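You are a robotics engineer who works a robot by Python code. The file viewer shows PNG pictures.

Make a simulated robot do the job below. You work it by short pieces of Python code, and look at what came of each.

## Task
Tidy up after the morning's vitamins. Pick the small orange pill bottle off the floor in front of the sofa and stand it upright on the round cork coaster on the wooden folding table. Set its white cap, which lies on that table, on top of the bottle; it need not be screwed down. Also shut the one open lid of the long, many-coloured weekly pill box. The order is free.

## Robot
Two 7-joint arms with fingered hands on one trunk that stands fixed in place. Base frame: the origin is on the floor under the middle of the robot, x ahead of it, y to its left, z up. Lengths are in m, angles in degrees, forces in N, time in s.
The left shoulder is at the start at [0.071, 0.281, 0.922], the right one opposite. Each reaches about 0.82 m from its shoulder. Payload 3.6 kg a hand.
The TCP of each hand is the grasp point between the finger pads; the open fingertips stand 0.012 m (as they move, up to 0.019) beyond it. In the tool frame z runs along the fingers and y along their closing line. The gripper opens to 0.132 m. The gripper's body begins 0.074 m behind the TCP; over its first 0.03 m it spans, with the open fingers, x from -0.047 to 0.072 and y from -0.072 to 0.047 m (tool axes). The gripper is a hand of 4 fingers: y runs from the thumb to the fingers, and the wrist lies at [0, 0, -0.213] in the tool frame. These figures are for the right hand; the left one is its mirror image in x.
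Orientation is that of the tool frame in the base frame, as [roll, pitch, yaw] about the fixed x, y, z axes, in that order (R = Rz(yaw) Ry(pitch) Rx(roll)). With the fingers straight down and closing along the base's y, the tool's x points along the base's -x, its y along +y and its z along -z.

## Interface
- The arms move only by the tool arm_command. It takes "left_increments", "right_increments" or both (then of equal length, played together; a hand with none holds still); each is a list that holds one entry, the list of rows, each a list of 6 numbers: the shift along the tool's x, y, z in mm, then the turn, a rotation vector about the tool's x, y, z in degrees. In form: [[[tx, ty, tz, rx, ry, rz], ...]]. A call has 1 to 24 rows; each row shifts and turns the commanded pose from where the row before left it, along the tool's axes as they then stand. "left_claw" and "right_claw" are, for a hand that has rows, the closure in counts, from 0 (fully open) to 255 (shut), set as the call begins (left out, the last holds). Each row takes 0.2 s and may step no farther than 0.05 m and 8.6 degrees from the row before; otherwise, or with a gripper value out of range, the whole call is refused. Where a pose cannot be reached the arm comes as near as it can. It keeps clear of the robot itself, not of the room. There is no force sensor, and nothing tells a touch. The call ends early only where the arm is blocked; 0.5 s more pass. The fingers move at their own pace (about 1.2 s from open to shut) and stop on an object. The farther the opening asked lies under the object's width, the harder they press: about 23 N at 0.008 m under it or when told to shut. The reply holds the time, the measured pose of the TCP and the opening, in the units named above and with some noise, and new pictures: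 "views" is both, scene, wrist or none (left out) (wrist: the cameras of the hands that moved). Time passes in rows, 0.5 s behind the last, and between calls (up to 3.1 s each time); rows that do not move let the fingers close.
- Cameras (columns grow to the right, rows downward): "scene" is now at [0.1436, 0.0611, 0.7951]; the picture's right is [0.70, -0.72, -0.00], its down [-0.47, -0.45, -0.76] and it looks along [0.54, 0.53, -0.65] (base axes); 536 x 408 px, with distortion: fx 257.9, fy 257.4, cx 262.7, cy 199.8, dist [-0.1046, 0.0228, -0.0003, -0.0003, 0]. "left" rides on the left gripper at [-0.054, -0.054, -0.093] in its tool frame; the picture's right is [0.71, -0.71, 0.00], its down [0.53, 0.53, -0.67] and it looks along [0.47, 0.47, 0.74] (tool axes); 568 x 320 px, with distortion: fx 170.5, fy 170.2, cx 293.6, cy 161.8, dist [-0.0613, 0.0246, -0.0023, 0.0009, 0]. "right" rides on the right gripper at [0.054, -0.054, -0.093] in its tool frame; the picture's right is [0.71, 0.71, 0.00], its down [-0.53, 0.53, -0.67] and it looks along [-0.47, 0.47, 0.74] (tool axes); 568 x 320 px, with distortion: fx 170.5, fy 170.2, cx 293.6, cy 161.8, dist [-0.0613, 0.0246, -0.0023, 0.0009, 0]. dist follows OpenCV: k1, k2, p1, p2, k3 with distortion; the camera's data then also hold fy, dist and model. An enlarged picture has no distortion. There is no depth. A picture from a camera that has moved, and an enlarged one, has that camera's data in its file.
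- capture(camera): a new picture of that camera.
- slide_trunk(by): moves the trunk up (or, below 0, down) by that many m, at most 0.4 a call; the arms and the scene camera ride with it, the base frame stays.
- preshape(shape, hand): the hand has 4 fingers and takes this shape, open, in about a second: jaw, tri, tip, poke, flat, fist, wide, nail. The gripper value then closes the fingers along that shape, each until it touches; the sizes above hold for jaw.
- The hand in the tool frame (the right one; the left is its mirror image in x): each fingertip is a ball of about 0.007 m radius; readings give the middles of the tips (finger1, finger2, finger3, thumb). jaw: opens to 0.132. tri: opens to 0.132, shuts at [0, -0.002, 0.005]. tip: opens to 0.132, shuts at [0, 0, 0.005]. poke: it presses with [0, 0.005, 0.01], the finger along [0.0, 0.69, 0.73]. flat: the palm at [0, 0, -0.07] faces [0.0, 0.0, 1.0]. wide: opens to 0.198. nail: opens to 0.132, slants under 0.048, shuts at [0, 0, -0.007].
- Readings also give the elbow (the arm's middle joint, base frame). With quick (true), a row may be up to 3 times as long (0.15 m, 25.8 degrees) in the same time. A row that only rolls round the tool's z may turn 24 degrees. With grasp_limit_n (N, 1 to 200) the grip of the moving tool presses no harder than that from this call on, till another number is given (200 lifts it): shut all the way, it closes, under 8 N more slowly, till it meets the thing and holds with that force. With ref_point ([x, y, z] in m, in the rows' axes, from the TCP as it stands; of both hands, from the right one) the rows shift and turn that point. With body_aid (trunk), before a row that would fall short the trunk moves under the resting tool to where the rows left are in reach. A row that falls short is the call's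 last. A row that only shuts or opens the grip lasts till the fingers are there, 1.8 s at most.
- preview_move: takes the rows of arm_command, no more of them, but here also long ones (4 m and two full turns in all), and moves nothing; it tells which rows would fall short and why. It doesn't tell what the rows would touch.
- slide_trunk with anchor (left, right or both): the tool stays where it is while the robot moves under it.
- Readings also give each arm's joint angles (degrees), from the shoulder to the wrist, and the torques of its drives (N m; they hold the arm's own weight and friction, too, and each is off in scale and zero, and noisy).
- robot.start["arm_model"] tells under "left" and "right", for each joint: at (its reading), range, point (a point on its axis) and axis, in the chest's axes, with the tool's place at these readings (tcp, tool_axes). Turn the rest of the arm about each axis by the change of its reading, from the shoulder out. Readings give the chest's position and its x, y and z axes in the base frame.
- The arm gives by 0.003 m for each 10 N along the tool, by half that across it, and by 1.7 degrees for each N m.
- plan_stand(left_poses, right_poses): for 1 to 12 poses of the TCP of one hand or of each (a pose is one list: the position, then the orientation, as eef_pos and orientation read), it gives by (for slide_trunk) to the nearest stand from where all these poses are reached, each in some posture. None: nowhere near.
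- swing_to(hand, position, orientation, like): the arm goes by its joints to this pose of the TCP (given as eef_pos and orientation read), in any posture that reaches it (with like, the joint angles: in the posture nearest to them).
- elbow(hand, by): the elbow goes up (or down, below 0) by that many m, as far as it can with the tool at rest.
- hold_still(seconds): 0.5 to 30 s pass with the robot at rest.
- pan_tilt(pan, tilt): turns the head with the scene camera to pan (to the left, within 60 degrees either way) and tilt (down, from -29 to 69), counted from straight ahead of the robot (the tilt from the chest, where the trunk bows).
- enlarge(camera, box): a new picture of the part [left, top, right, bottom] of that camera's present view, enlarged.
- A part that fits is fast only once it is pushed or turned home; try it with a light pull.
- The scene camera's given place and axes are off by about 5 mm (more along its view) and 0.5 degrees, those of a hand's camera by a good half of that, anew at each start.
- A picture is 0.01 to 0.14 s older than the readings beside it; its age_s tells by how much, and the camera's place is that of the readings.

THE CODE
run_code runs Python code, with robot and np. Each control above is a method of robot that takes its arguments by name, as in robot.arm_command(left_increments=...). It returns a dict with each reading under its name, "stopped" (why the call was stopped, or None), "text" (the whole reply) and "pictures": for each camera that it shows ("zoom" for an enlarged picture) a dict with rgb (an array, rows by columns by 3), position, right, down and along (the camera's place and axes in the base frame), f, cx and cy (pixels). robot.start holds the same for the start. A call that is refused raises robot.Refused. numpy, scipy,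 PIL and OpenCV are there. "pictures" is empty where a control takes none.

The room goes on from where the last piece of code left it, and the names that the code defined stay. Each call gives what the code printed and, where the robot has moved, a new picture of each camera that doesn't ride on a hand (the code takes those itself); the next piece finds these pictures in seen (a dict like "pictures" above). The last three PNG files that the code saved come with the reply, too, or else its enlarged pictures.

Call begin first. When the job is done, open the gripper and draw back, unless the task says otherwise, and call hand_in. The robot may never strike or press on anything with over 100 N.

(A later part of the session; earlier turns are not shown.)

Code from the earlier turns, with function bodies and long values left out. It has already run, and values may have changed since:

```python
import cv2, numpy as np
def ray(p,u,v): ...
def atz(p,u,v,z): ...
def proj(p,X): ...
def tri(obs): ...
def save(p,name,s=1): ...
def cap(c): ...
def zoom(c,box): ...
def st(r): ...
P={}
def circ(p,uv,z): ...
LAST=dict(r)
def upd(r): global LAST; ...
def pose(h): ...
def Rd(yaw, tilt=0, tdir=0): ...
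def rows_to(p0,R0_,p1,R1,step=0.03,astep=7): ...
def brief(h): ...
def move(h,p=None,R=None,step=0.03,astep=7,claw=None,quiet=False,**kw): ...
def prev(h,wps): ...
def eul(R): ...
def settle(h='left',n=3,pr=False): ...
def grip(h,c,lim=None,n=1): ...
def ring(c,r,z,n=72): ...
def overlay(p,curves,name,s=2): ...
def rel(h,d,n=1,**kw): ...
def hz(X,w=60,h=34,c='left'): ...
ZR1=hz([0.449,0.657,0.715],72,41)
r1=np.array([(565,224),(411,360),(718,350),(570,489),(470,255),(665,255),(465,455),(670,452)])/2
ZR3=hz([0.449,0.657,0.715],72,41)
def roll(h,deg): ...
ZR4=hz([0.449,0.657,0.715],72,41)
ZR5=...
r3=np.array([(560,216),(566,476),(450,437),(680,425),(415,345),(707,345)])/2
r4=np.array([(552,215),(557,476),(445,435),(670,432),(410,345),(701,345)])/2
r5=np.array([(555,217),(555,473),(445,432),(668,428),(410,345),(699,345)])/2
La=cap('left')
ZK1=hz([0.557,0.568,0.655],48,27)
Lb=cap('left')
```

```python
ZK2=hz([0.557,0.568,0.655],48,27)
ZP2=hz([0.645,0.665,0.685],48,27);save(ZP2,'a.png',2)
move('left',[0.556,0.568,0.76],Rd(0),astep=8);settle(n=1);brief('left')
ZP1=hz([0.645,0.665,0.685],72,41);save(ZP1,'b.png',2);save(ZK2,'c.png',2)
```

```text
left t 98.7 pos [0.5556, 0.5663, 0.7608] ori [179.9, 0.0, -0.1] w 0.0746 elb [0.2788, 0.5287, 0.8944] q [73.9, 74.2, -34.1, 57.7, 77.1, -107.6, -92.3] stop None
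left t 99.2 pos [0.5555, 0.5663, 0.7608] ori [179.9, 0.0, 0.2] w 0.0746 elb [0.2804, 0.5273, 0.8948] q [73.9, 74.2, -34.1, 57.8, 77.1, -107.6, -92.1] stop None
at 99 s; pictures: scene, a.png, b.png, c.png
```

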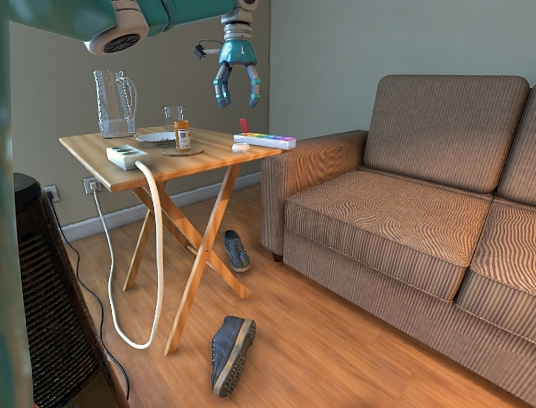

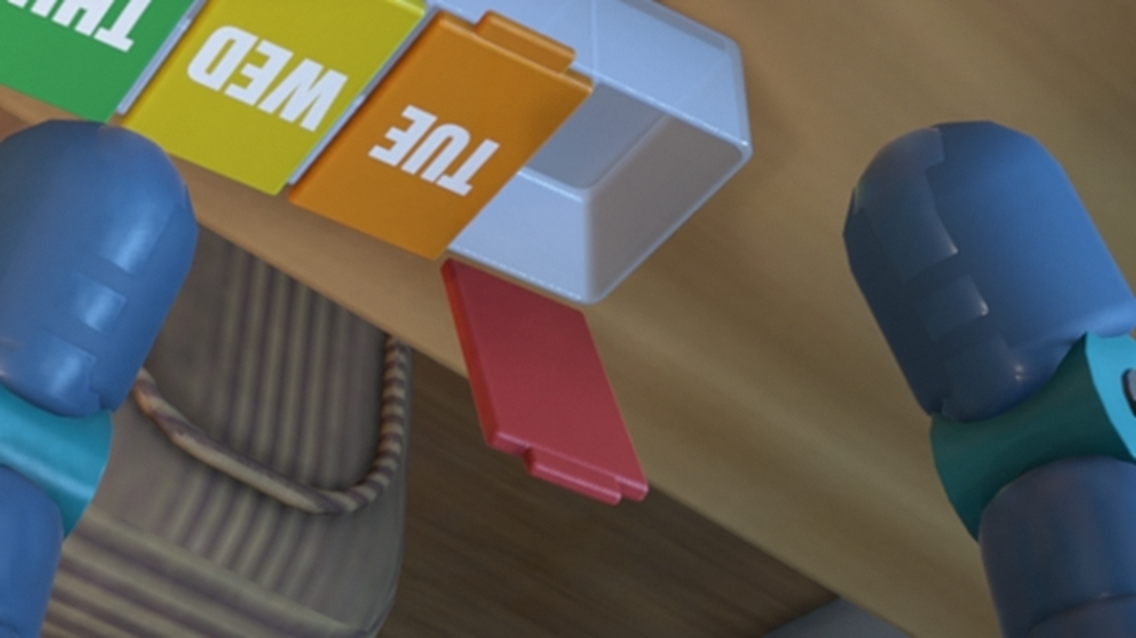

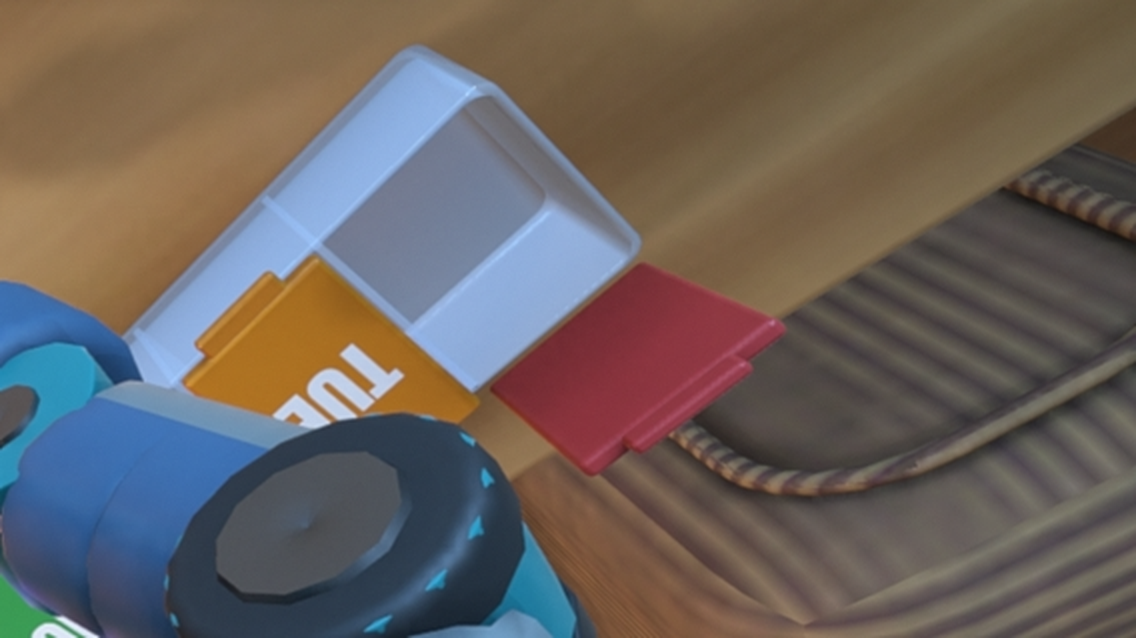

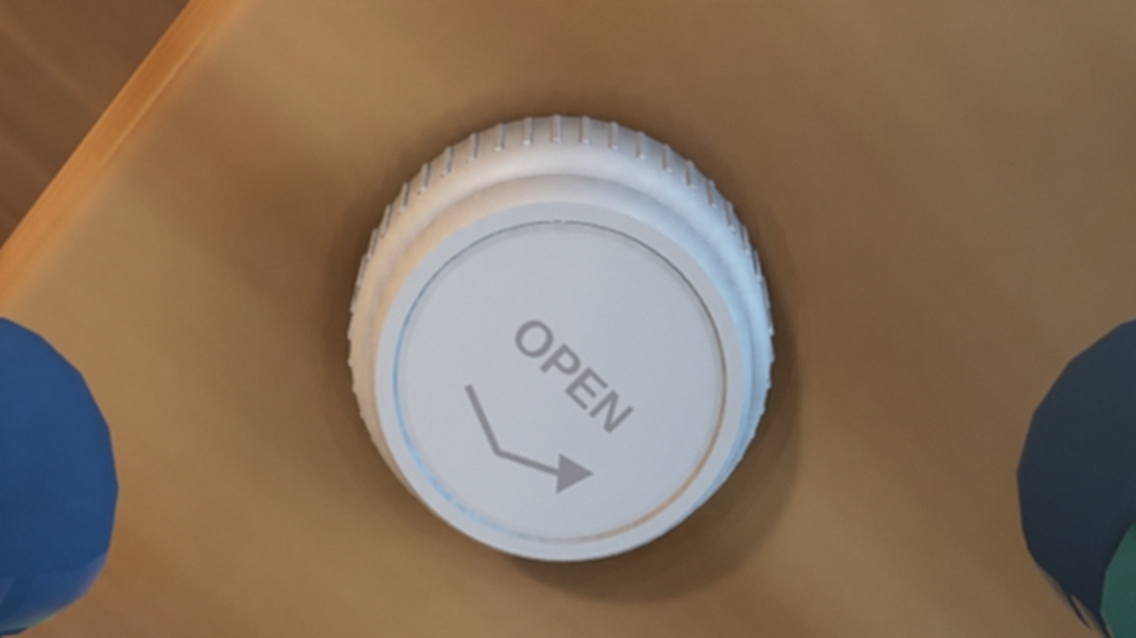

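```python
hp={'lidTL':((782,326),(644,490)),'lidTR':((590,472),(492,442)),'lidBR':((492,388),(447,261)),'lidBL':((640,264),(582,311)),
'boxFLtop':((484,82),(752,148)),'boxBLtop':((641,245),(592,304)),'boxFLbot':((413,44),(738,40)),'tueFL':((315,256),(591,87)),'tueBL':((478,402),(436,259))}
Q={}
for k,(a,b) in hp.items():
    X,e=tri([(ZP1,a[0]/2,a[1]/2),(ZP2,b[0]/2,b[1]/2)]);Q[k]=X;print(k,X,round(e[0],4),P.get(k),None if k not in P else X-P[k])
print('arrow tip',tri([(ZK1,699/2,333/2),(ZK2,593/2,474/2)]),'knee',tri([(ZK1,672/2,429/2),(ZK2,499/2,452/2)]))
k1=np.array([(606,189),(436,360),(776,355),(606,526)])/2;k2=np.array([(560,220),(394,385),(726,380),(560,543)])/2
for z in (0.659,0.661,0.663): print(z,circ(ZK1,k1,z)[:2],circ(ZK2,k2,z)[:2])
for tilt in (0,15,30,45):
    print(tilt,[ (yaw,robot.plan_stand(left_poses=[[0.675,0.671,0.71]+eul(Rd(yaw,tilt,35)),[0.63,0.665,0.67]+eul(Rd(yaw,tilt,35))])['by']) for yaw in (10,100)])
```

```text
lidTL [0.6449 0.677  0.7054] 0.0003 [0.6417 0.6748 0.7093] [ 0.0032  0.0022 -0.0039]
lidTR [0.6487 0.6541 0.7071] 0.0002 [0.6483 0.6523 0.7098] [ 0.0003  0.0018 -0.0028]
lidBR [0.6615 0.6569 0.6687] 0.0005 [0.6585 0.652  0.6728] [ 0.003   0.0049 -0.0041]
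lidBL [0.657  0.6792 0.6679] 0.0001 None None
boxFLtop [0.6184 0.673  0.6651] 0.0004 [0.6142 0.6698 0.6698] [ 0.0042  0.0031 -0.0046]
boxBLtop [0.6563 0.6809 0.6657] 0.0004 [0.6521 0.6767 0.6699] [ 0.0042  0.0042 -0.0043]
boxFLbot [0.6195 0.6736 0.6428] 0.0002 [0.6146 0.6704 0.6485] [ 0.0049  0.0032 -0.0057]
tueFL [0.6229 0.6464 0.6688] 0.0006 [0.6198 0.6441 0.6723] [ 0.0031  0.0023 -0.0035]
tueBL [0.6608 0.6542 0.6704] 0.0004 None None
arrow tip (array([0.5646, 0.5779, 0.6603]), [0.0005480102714897682, 0.0005480102714897011]) knee (array([0.5698, 0.5694, 0.6603]), [0.000482985806425664, 0.00048298580642558946])
0.659 (array([0.5604, 0.5688]), np.float64(0.016965882208569802)) (array([0.5616, 0.5697]), np.float64(0.016752812066716558))
0.661 (array([0.5598, 0.5693]), np.float64(0.016790433581792923)) (array([0.561 , 0.5691]), np.float64(0.016578030511509093))
0.663 (array([0.5592, 0.5699]), np.float64(0.0166149849550375)) (array([0.5604, 0.5686]), np.float64(0.01640324895628496))
0 [(10, None), (100, None)]
15 [(10, None), (100, None)]
30 [(10, None), (100, None)]
45 [(10, -0.1), (100, -0.1)]
at 99 s; pictures: scene
```

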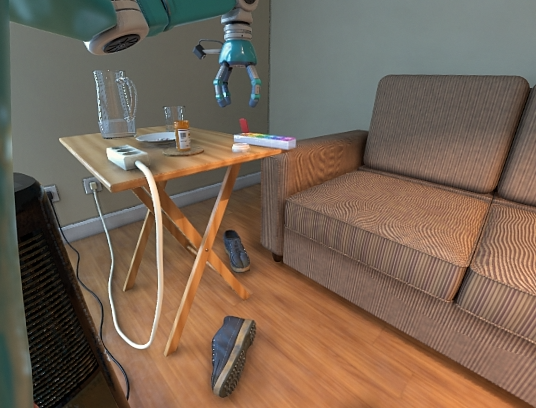

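```python
move('left',[0.54,0.55,0.78],Rd(0),step=0.02)
r=upd(robot.preshape(shape='poke',hand='left'));print(r['text'])
ZZ=hz(np.array(LAST['left_eef_pos'])+[0,0,0.04],60,45,'scene');save(ZZ,'a.png',2)
save(cap('left'),'l.png',2)
```

```text
left t 100.3 pos [0.5382, 0.5514, 0.7821] ori [179.9, -0.1, 0.2] w 0.0746 elb [0.2638, 0.5398, 0.9106] q [75.0, 79.4, -38.7, 65.8, 84.5, -107.4, -86.2] stop None
t: 101.9
left_eef_pos: [0.5395, 0.5504, 0.7795]
left_orientation: [179.9, 0.0, 0.2]
left_gripper_width: 0.0001
left_shape: poke
left_fingertips: [[-0.0164, -0.001, -0.0229], [0.0, 0.0177, -0.0245], [0.018, -0.0001, -0.0258], [-0.0006, 0.0012, 0.0062]]
left_joint angles: [75.1, 79.4, -38.7, 65.8, 84.5, -107.5, -86.2]
left_joint torques: [10.77, 8.61, 5.98, 0.81, 0.01, 0.02, -0.04]
left_elbow: [0.2614, 0.5405, 0.91]
right_eef_pos: [0.358, -0.3596, 0.7597]
right_orientation: [179.8, 0.0, 179.9]
right_gripper_width: 0.132
right_shape: jaw
right_fingertips: [[0.072, -0.0001, 0.0046], [0.0006, 0.0718, 0.0053], [-0.0713, 0.0008, 0.0052], [-0.0001, -0.0726, 0.0051]]
right_joint angles: [47.6, 92.5, -14.0, 131.8, 105.5, -100.1, -33.9]
right_joint torques: [6.69, 7.95, 5.37, -0.28, 0.08, -0.07, 0.21]
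right_elbow: [0.1782, -0.5766, 0.9153]
trunk travel left (down, up): [-0.162, 0.514]
chest position: [0.0493, -0.0007, 0.8837]
chest axes: [[0.972, 0.0, -0.2348], [0.0, 1.0, 0.0], [0.2348, 0.0, 0.972]]
head pan, tilt: [45.9, 23.0]
at 102 s; pictures: scene, a.png, l.png
```

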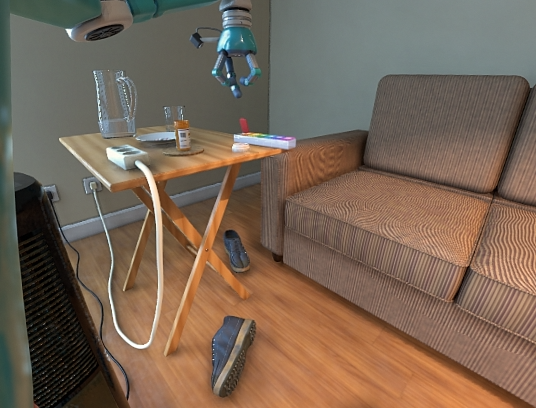

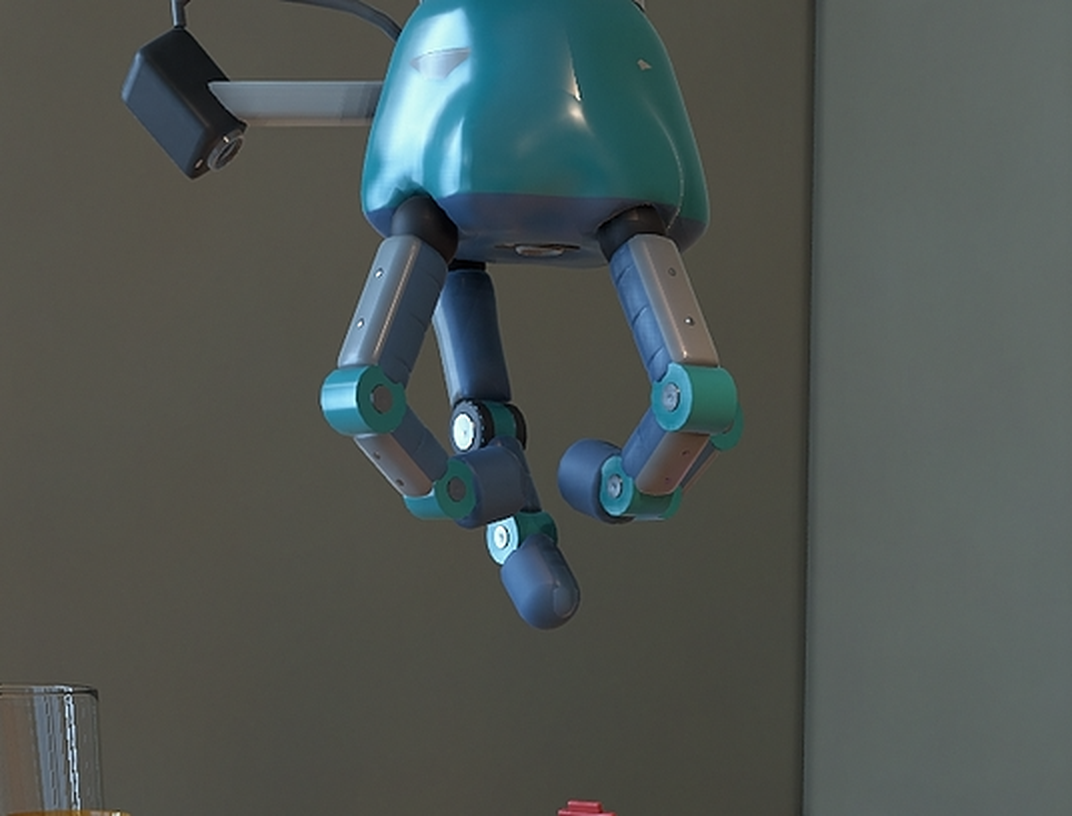

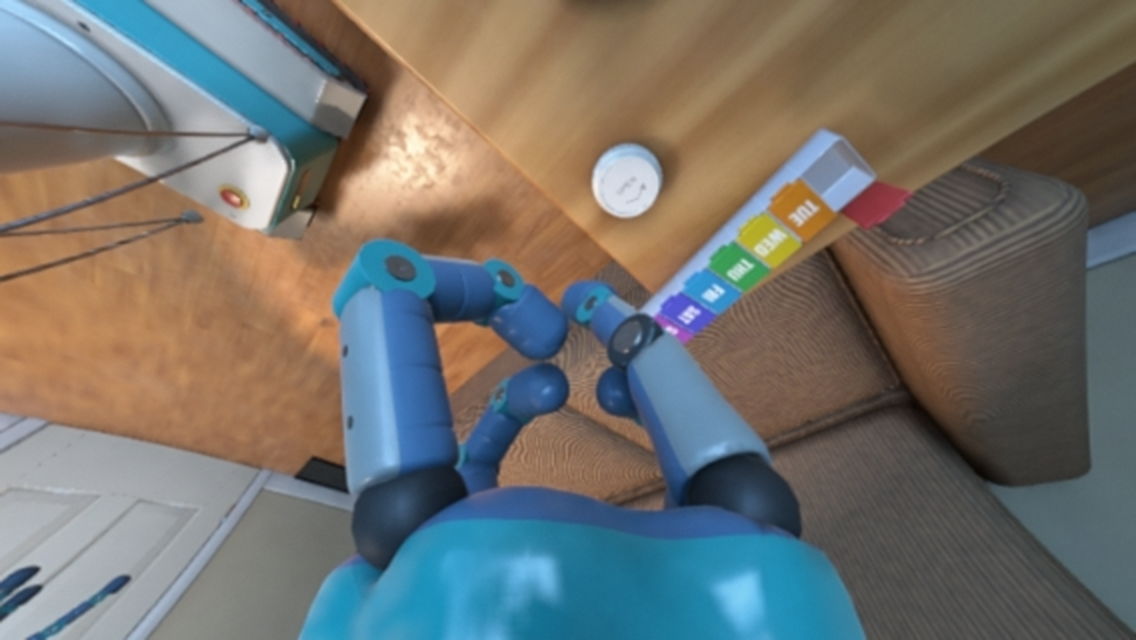

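```python
H=np.array([0.660,0.668,0.669]);dd=np.array([-0.982,-0.19,0]);dd/=np.linalg.norm(dd);ax=np.array([dd[1],-dd[0],0]);zz=np.array([0,0,1.])
def uu(ph):a=np.radians(ph);return np.cos(a)*dd+np.sin(a)*zz
def nn(ph):a=np.radians(ph);return -np.sin(a)*dd+np.cos(a)*zz
def ball(ph,rho=0.035,off=0.0085):return H+rho*uu(ph)+off*nn(ph)
TIP=np.array([0,0.001,0.006])
def tcp(B,R):return B-R.apply(TIP)
def fingerpts():
    out=[]
    for e in ([1,0],[-1,0],[0,1]):
        ch=np.array([(0.035,-0.074),(0.058,-0.04),(0.036,-0.019),(0.018,-0.024)])
        for i in range(3):
            for t in np.linspace(0,1,6):
                r_,z_=ch[i]*(1-t)+ch[i+1]*t;out.append([e[0]*r_,e[1]*r_,z_])
    return np.array(out)
FP=fingerpts()
def clear(B,R,ph):
    W=tcp(B,R)+R.apply(FP)
    L=np.array([H+a*uu(ph)+b*ax for a in np.linspace(0,0.044,12) for b in np.linspace(-0.012,0.012,7)])
    return round(np.min(np.linalg.norm(W[:,None]-L[None],axis=2))-0.009,4),round(W[:,2].min()-0.009,4)
for tilt in (25,30,35):
  for yaw in (-105,-10):
    R=Rd(yaw,tilt,35);print(tilt,yaw,clear(ball(86),R,72),clear(ball(72),R,72),clear(ball(0),R,0))
r=upd(robot.slide_trunk(by=-0.08,anchor='left'));brief('left');print(r['chest position'])
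for tilt in (25,30,35):
    R=Rd(-105,tilt,35)
    prev('left',[([0.54,0.55,0.78],Rd(130)),([0.54,0.55,0.78],Rd(-105)),(tcp(ball(86),R)+[0,0,0.05],R),(tcp(ball(86),R),R),(tcp(ball(0),R),R)])
```

```text
25 -105 (np.float64(0.0079), np.float64(0.7068)) (np.float64(0.0104), np.float64(0.7072)) (np.float64(0.0228), np.float64(0.6798))
25 -10 (np.float64(0.0081), np.float64(0.7077)) (np.float64(0.0102), np.float64(0.7081)) (np.float64(0.0228), np.float64(0.6807))
30 -105 (np.float64(0.0071), np.float64(0.7037)) (np.float64(0.0097), np.float64(0.7041)) (np.float64(0.0215), np.float64(0.6767))
30 -10 (np.float64(0.0074), np.float64(0.7048)) (np.float64(0.0094), np.float64(0.7052)) (np.float64(0.0215), np.float64(0.6778))
35 -105 (np.float64(0.0061), np.float64(0.7005)) (np.float64(0.0092), np.float64(0.7009)) (np.float64(0.0203), np.float64(0.6735))
35 -10 (np.float64(0.0061), np.float64(0.7018)) (np.float64(0.0088), np.float64(0.7022)) (np.float64(0.0202), np.float64(0.6748))
left t 103.8 pos [0.5406, 0.5506, 0.7799] ori [179.8, 0.0, 0.2] w 0.0001 elb [0.2779, 0.5366, 0.8731] q [94.6, 86.2, -45.5, 65.4, 89.1, -115.2, -86.2] stop None
[0.0737, 0.0, 0.8024]
every row is in reach
left fingertips at the last pose, as now bent (base frame): [[0.619, 0.671, 0.714], [0.597, 0.66, 0.703], [0.611, 0.635, 0.702], [0.627, 0.662, 0.678]]
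every row is in reach
left fingertips at the last pose, as now bent (base frame): [[0.616, 0.669, 0.714], [0.595, 0.658, 0.7], [0.609, 0.634, 0.699], [0.627, 0.662, 0.678]]
every row is in reach
left fingertips at the last pose, as now bent (base frame): [[0.614, 0.668, 0.714], [0.594, 0.657, 0.698], [0.608, 0.633, 0.696], [0.627, 0.662, 0.678]]
at 104 s; pictures: scene
```

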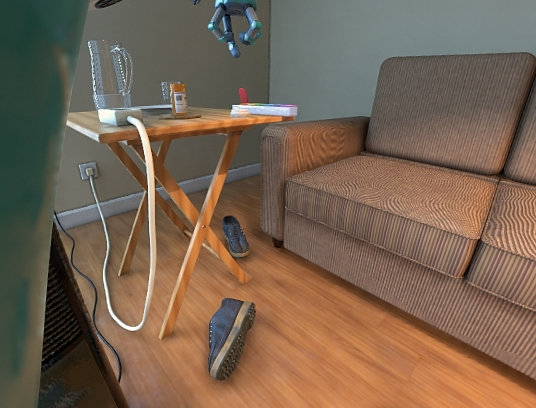

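```python
roll('left',-235);brief('left')
RL=Rd(-110,30,35)
move('left',[0.58,0.59,0.775],RL,step=0.015,astep=5)
move('left',tcp(ball(86),RL)+[0,0,0.05],RL,step=0.015);settle(n=1);brief('left')
r=upd(robot.pan_tilt(pan=45,tilt=5))
def look(X=[0.645,0.665,0.69]):
    a=hz(X,40,30,'scene');save(a,'a.png',1.6)
    b=hz(X,80,45);save(b,'b.png',1.6);return a,b
A1,B1=look();save(cap('left'),'l.png',2)
```

```text
left t 107.5 pos [0.5399, 0.5507, 0.7797] ori [-179.9, 0.0, -125.1] w 0.0001 elb [0.2696, 0.5393, 0.8815] q [98.0, 87.6, -52.5, 65.7, 92.3, -112.5, 148.5] stop None
left t 109.4 pos [0.5799, 0.5906, 0.7744] ori [-161.6, 24.4, -105.8] w 0.0001 elb [0.2161, 0.5656, 0.8848] q [86.8, 99.0, -50.7, 86.6, 79.9, -83.2, 172.0] stop None
left t 111.4 pos [0.6642, 0.6659, 0.7617] ori [-161.8, 24.1, -106.0] w 0.0001 elb [0.3164, 0.5101, 0.8672] q [97.6, 77.8, -53.8, 41.8, 71.7, -79.2, 146.1] stop None
left t 111.9 pos [0.6643, 0.666, 0.7614] ori [-161.8, 24.3, -106.0] w 0.0001 elb [0.3132, 0.514, 0.8684] q [97.5, 77.9, -53.8, 42.0, 71.6, -79.1, 146.2] stop None
at 113 s; pictures: scene, a.png, b.png, l.png
```

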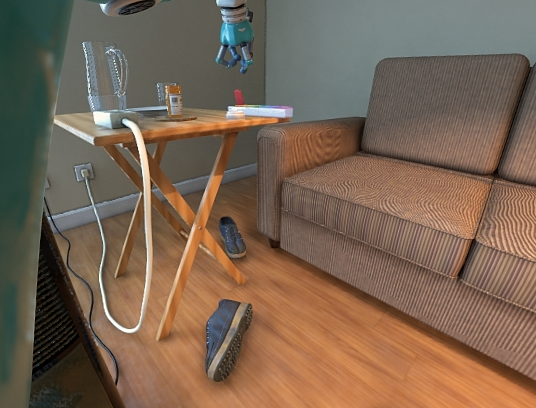

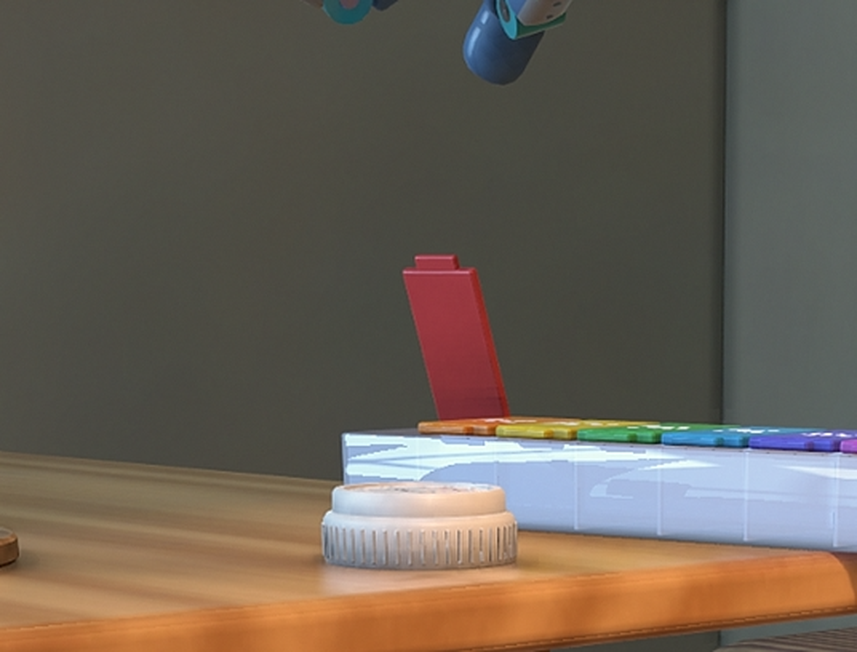

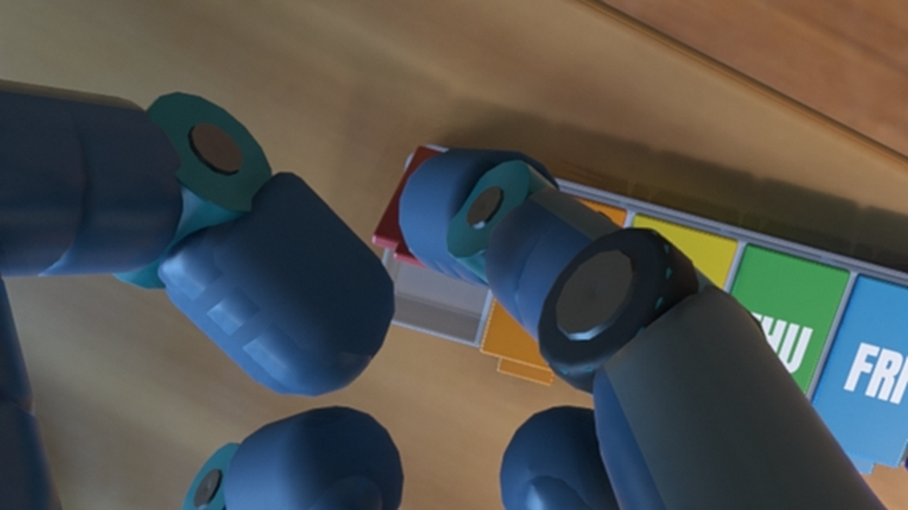

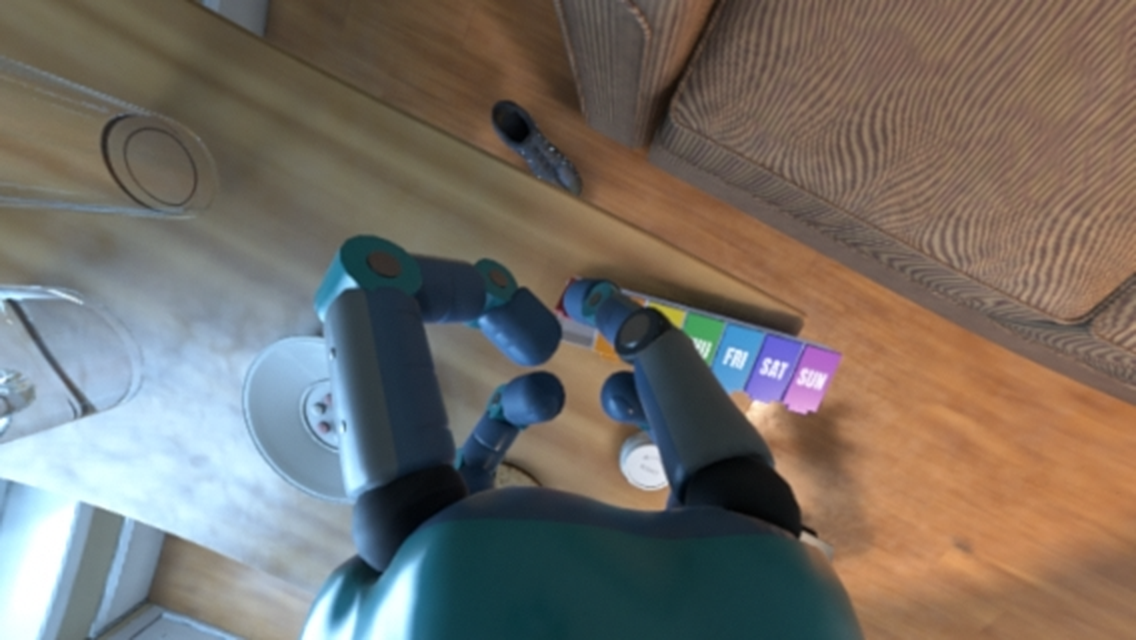

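```python
def lidrect(ph): return np.array([H+a*uu(ph)+b*ax for a,b in((0,-.0115),(0.04,-.0115),(0.04,.0115),(0,.0115),(0,-.0115))])
overlay(B1,[lidrect(72),lidrect(0)],'c.png')
move('left',tcp(ball(86),RL)+[0,0,0.015],RL,step=0.01)
move('left',tcp(ball(86),RL),RL,step=0.005);settle(n=1);brief('left');print(tcp(ball(86),RL))
A2,B2=look()
```

```text
left t 114.2 pos [0.666, 0.6676, 0.7255] ori [-161.3, 24.0, -106.4] w 0.0001 elb [0.3059, 0.5229, 0.844] q [91.0, 78.9, -52.4, 45.9, 73.4, -75.1, 148.3] stop None
left t 115.4 pos [0.6626, 0.6661, 0.708] ori [-162.1, 24.3, -106.2] w 0.0001 elb [0.3044, 0.5245, 0.8421] q [88.5, 79.3, -52.4, 48.0, 73.3, -73.9, 150.4] stop None
left t 115.9 pos [0.6625, 0.6663, 0.7079] ori [-162.0, 24.2, -106.1] w 0.0001 elb [0.3044, 0.5245, 0.8421] q [88.5, 79.3, -52.4, 48.0, 73.3, -73.9, 150.3] stop None
[0.6643 0.667  0.71  ]
at 116 s; pictures: scene, c.png, a.png, b.png
```

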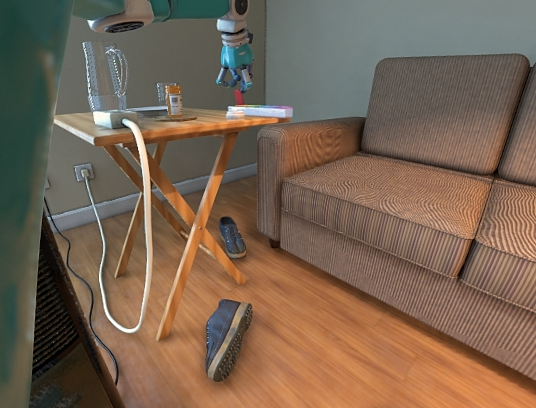

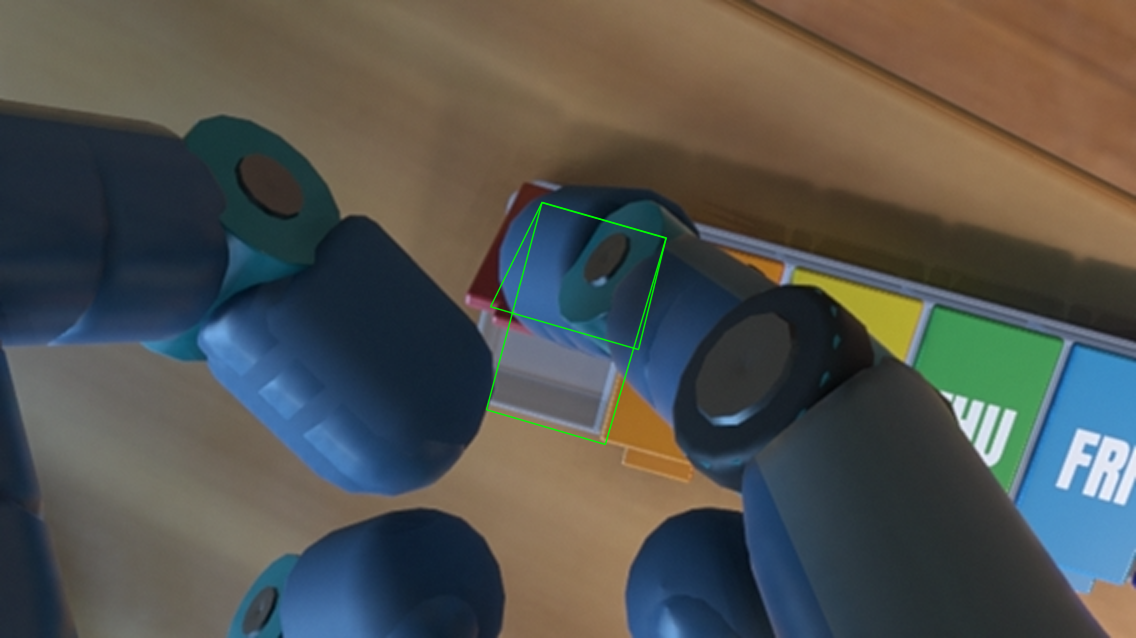

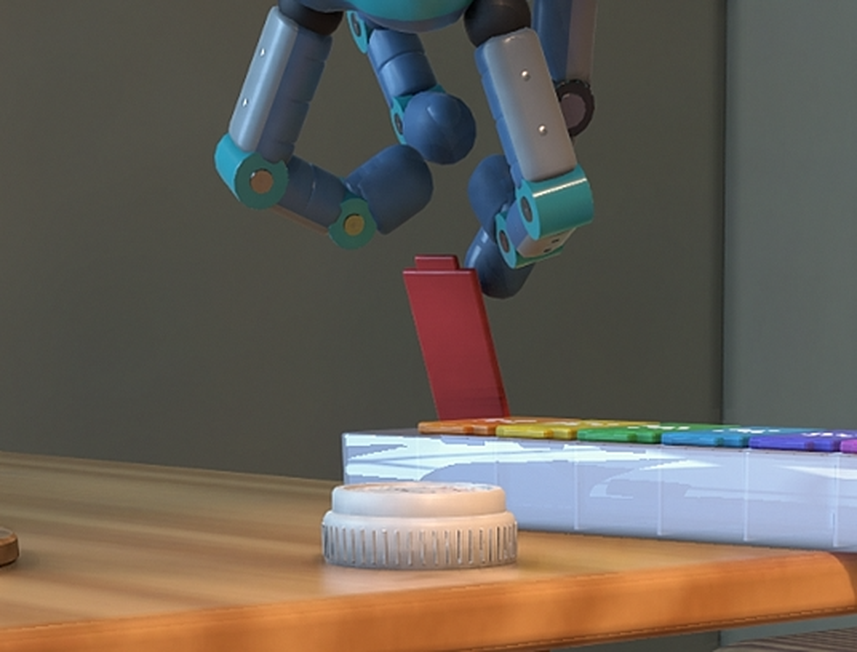

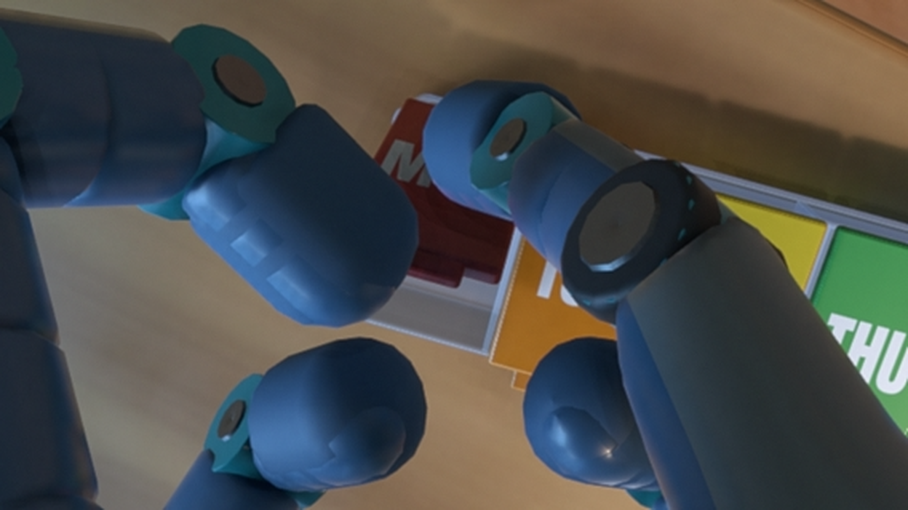

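```python
H=np.array([0.6612,0.670,0.6695])
def path(h,pts,**kw):
    p0,R=pose(h);rows=[]
    for p in pts:
        t=R.inv().apply(np.array(p)-p0)*1000;rows.append([float(x) for x in t]+[0,0,0]);p0=np.array(p)
    r=upd(robot.arm_command(**{h+'_increments':[rows]},**kw));brief(h);return r
path('left',[tcp(ball(ph,0.033),RL) for ph in np.arange(84,24,-4)])
print(tcp(ball(28,0.033),RL),LAST['left_fingertips'])
A3,B3=look()
```

```text
left t 119.2 pos [0.6355, 0.6628, 0.6988] ori [-162.1, 24.2, -106.1] w 0.0001 elb [0.2667, 0.55, 0.8485] q [83.4, 86.9, -54.3, 60.5, 77.6, -71.7, 156.4] stop None
[0.6349 0.6631 0.698 ] [[-0.0191, -0.0004, -0.0271], [0.0006, 0.0201, -0.0277], [0.0206, -0.0004, -0.027], [0.0005, -0.0004, 0.0057]]
at 119 s; pictures: scene, a.png, b.png
```

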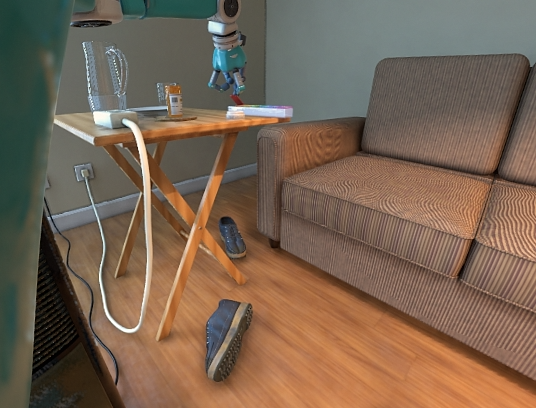

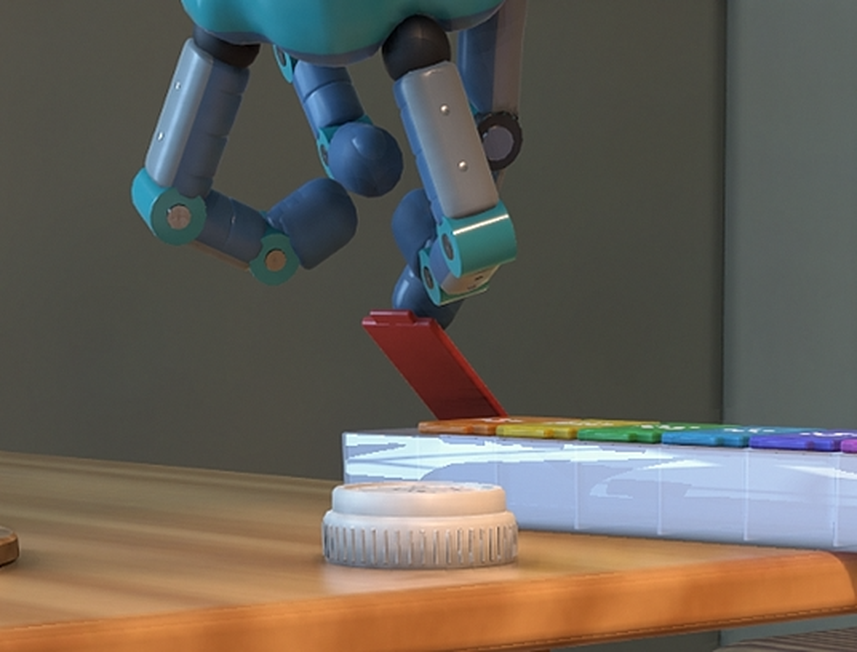

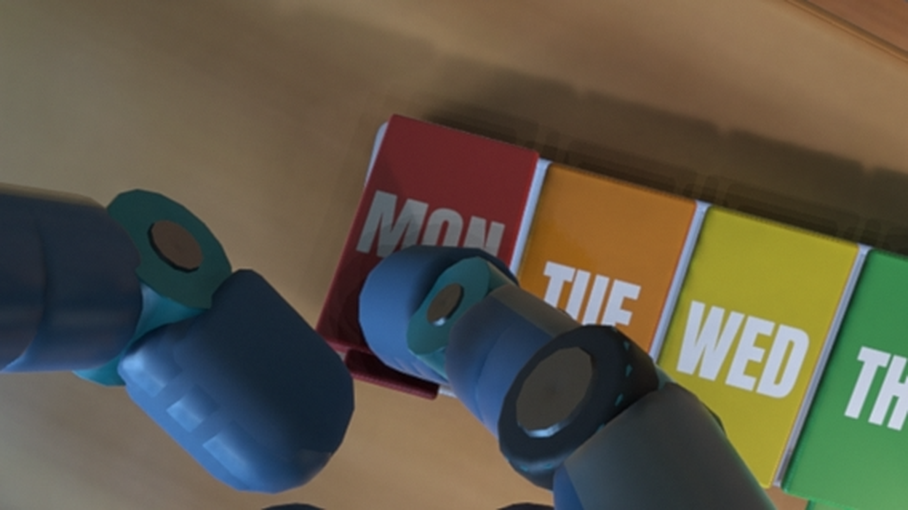

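```python
H=H+np.array([-0.0003,0.0015,0])
path('left',[tcp(ball(ph,0.032),RL) for ph in np.arange(24,-1,-3)])
print(tcp(ball(0,0.032),RL),LAST['left_fingertips'],LAST['left_joint torques'])
A4,B4=look([0.64,0.665,0.675])
```

```text
left t 121.3 pos [0.6289, 0.6643, 0.6848] ori [-162.1, 24.2, -106.1] w 0.0001 elb [0.2597, 0.5535, 0.8463] q [80.3, 88.4, -54.1, 63.5, 78.4, -69.5, 158.3] stop None
[0.6279 0.6633 0.6835] [[-0.0191, -0.0004, -0.0271], [0.0006, 0.0201, -0.0277], [0.0206, -0.0004, -0.027], [0.0005, -0.0004, 0.0057]] [9.21, 9.2, 6.53, 0.08, -0.08, 0.41, -0.02]
at 121 s; pictures: scene, a.png, b.png
```

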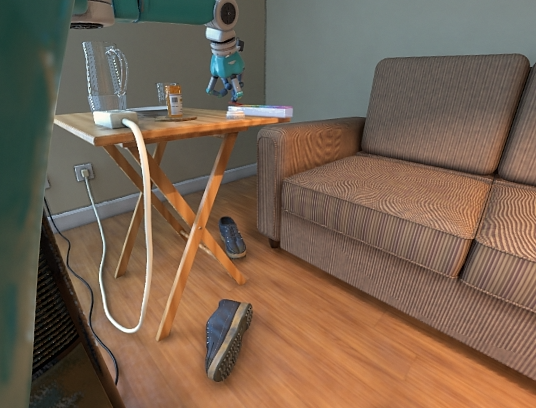

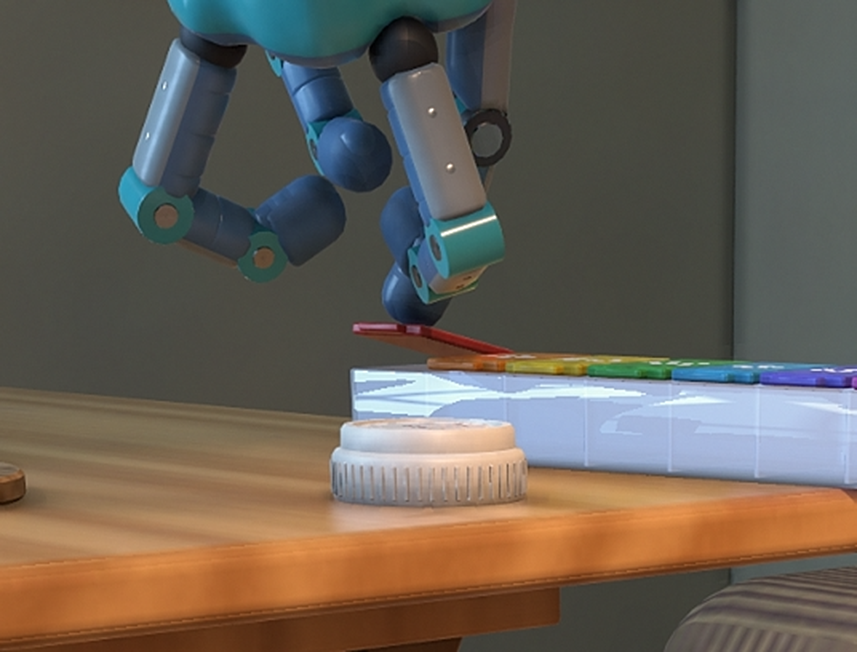

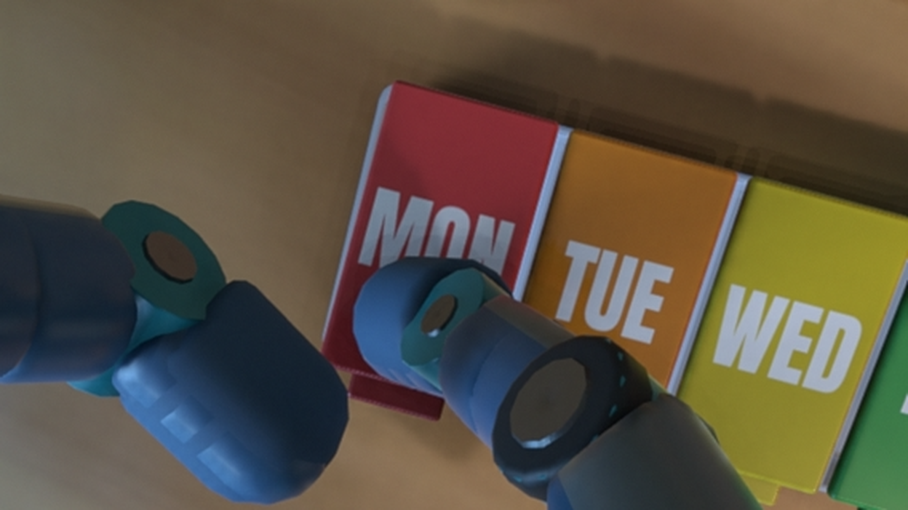

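```python
for dz,n in ((0.004,4),(0.002,2),(0.0015,2)):
    rel('left',[-0.0002,0,-dz],n=n);print(LAST['left_fingertips'][3],LAST['left_joint torques'])
A5,B5=look([0.64,0.665,0.675])
```

```text
left t 122.4 pos [0.6289, 0.6631, 0.6798] ori [-162.1, 24.1, -106.2] w 0.0001 elb [0.2584, 0.5553, 0.8419] q [79.7, 88.5, -54.2, 63.9, 78.4, -69.0, 158.6] stop None
[0.0005, -0.0004, 0.0057] [9.34, 9.57, 6.49, -0.11, -0.08, 0.39, -0.01]
left t 123.0 pos [0.6271, 0.6629, 0.6786] ori [-162.0, 24.2, -106.2] w 0.0001 elb [0.2547, 0.554, 0.8408] q [79.3, 88.6, -54.1, 64.1, 78.5, -68.7, 158.7] stop None
[0.0005, -0.0004, 0.0057] [9.18, 9.46, 6.35, -0.49, -0.08, 0.38, -0.08]
left t 123.9 pos [0.6286, 0.6636, 0.678] ori [-161.8, 24.2, -106.1] w 0.0001 elb [0.2547, 0.554, 0.8408] q [79.0, 88.6, -54.1, 64.2, 78.5, -68.3, 158.8] stop None
[0.0, 0.0001, 0.0051] [7.25, 8.31, 4.89, -0.84, -0.08, -0.15, -0.09]
at 124 s; pictures: scene, a.png, b.png
```

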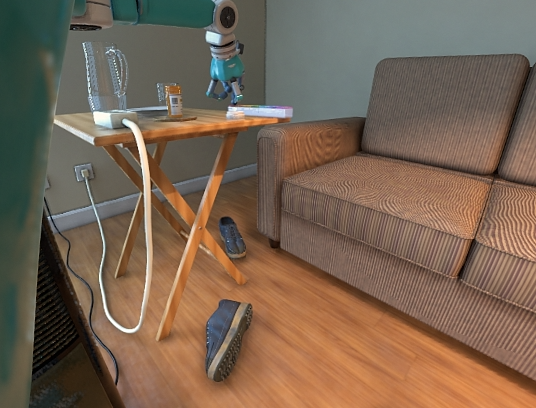

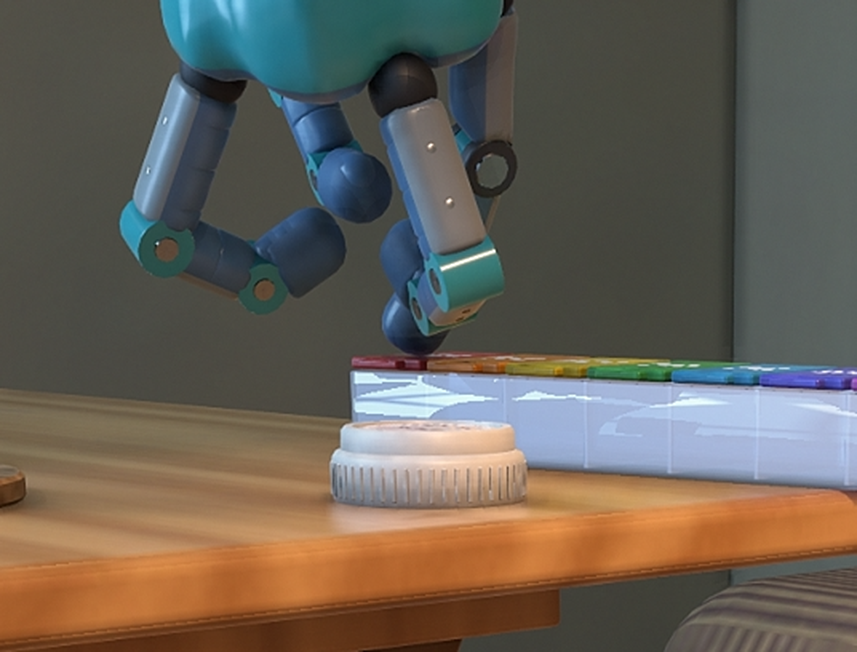

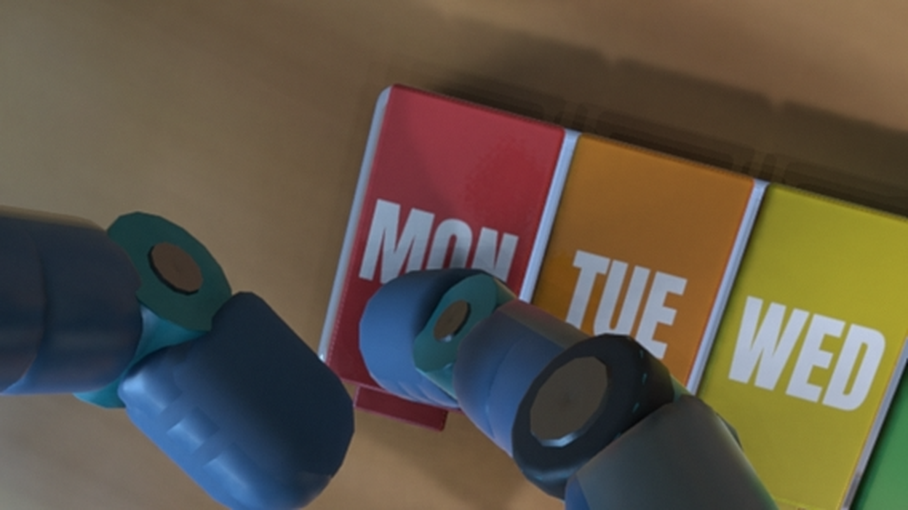

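```python
rel('left',[0,0,-0.0015],n=2);print(LAST['left_fingertips'][3],LAST['left_joint torques'])
rel('left',[0,0,0.012],n=4)
rel('left',[0,0,0.05],n=4);settle(n=2)
A6=hz([0.63,0.66,0.67],20,15,'scene');save(A6,'a.png',1.8)
B6=hz([0.64,0.64,0.67],100,56);save(B6,'b.png',1.6)
```

```text
left t 124.4 pos [0.6288, 0.6634, 0.6784] ori [-161.8, 24.3, -106.1] w 0.0001 elb [0.2547, 0.554, 0.8408] q [79.1, 88.6, -54.1, 64.2, 78.5, -68.3, 158.9] stop None
[0.0, 0.0001, 0.0051] [7.17, 7.99, 4.39, -0.74, -0.1, -0.25, -0.05]
left t 125.6 pos [0.6278, 0.6639, 0.6884] ori [-162.0, 24.2, -106.2] w 0.0001 elb [0.2572, 0.5538, 0.8469] q [80.3, 88.5, -53.6, 63.5, 78.3, -70.0, 158.1] stop None
left t 126.8 pos [0.6271, 0.6634, 0.7368] ori [-161.9, 24.2, -106.1] w 0.0001 elb [0.2644, 0.5494, 0.8605] q [86.4, 88.2, -51.7, 60.7, 76.8, -77.0, 155.0] stop None
at 128 s; pictures: scene, a.png, b.png
```

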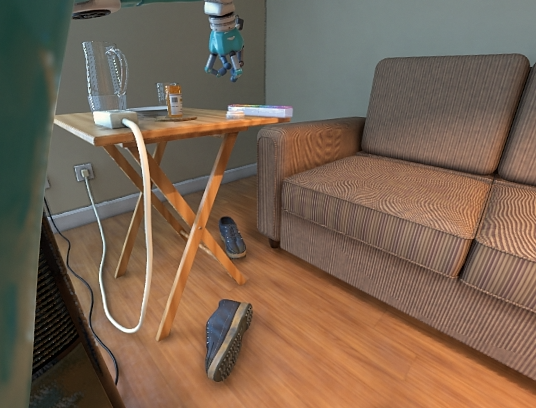

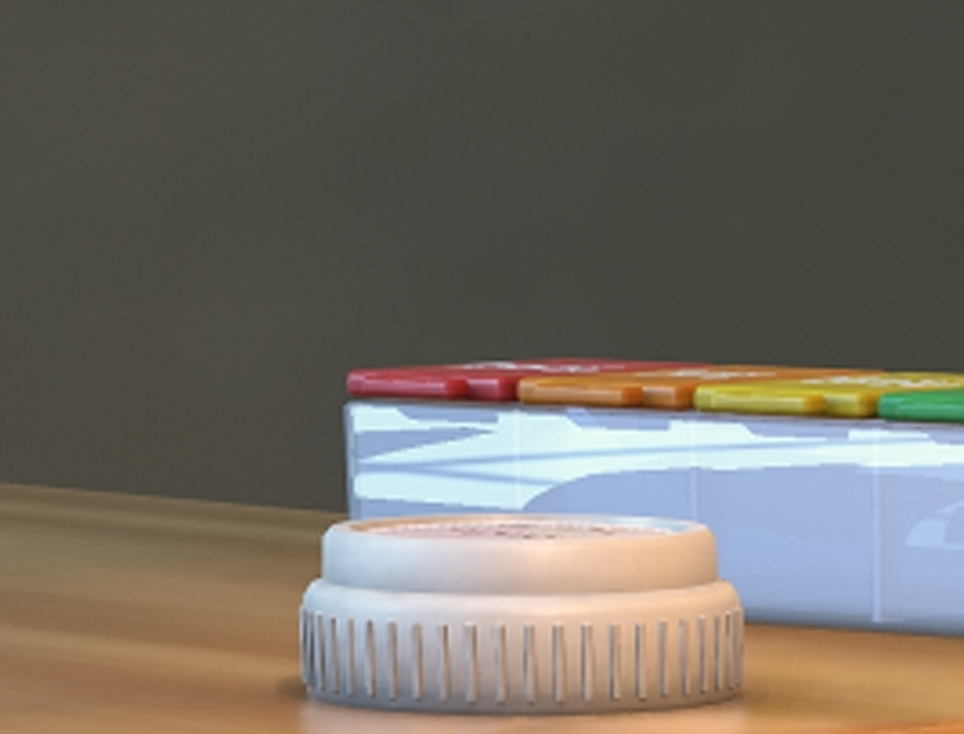

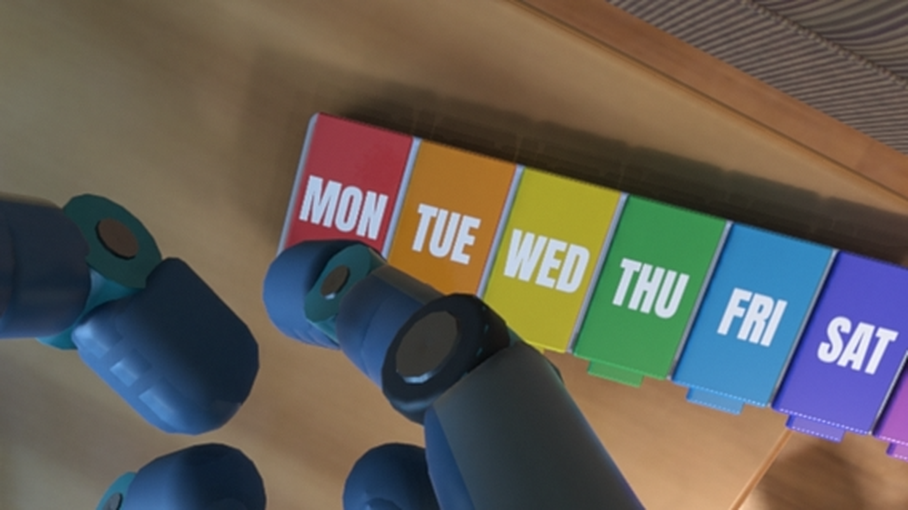

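```python
move('left',[0.60,0.62,0.77],Rd(-135,25,35),step=0.015,astep=5)
r=upd(robot.slide_trunk(by=0.06,anchor='left'));brief('left');print(r['chest position'])
RC=Rd(198)
move('left',[0.555,0.566,0.76],RC,step=0.015,astep=5)
r=upd(robot.preshape(shape='jaw',hand='left'))
grip('left',115,n=2)
move('left',[0.5607,0.569,0.70],RC,step=0.015);settle(n=1);brief('left')
r=upd(robot.pan_tilt(pan=50,tilt=15))
ZK3=hz([0.5607,0.569,0.655],56,32);save(ZK3,'b.png',2)
ZK3s=hz([0.5607,0.569,0.675],40,30,'scene');save(ZK3s,'a.png',1.6)
```

```text
left t 129.4 pos [0.6008, 0.6202, 0.7717] ori [-175.2, 24.6, -133.6] w 0.0001 elb [0.2523, 0.5528, 0.8749] q [89.9, 91.3, -50.4, 69.5, 79.3, -87.5, 135.9] stop None
left t 131.0 pos [0.6011, 0.6204, 0.7721] ori [-175.1, 24.6, -133.4] w 0.0001 elb [0.2412, 0.5504, 0.9213] q [83.7, 88.3, -59.1, 69.2, 81.4, -77.8, 138.4] stop None
[0.0547, -0.0001, 0.8655]
left t 133.1 pos [0.556, 0.5658, 0.7586] ori [179.8, 0.1, -162.2] w 0.0001 elb [0.2707, 0.5362, 0.9187] q [87.7, 81.8, -58.9, 59.9, 92.3, -100.6, 107.3] stop None
left t 136.0 pos [0.5561, 0.5658, 0.7585] ori [179.8, 0.0, -162.2] w 0.0716 elb [0.2726, 0.5314, 0.9213] q [87.7, 81.7, -58.9, 59.8, 92.3, -100.7, 107.2] stop None
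[[-0.0422, -0.0002, 0.0049], [0.0, 0.0426, 0.0058], [0.0418, 0.0003, 0.0048], [-0.0002, -0.0429, 0.0048]]
left t 137.3 pos [0.5586, 0.5695, 0.6983] ori [179.7, 0.0, -162.2] w 0.0721 elb [0.2711, 0.5368, 0.8958] q [80.4, 80.6, -58.7, 60.7, 92.6, -93.5, 107.2] stop None
left t 137.8 pos [0.5587, 0.5695, 0.6986] ori [179.8, 0.0, -162.2] w 0.0721 elb [0.2711, 0.5368, 0.8958] q [80.5, 80.6, -58.7, 60.8, 92.6, -93.5, 107.2] stop None
at 139 s; pictures: scene, b.png, a.png
```

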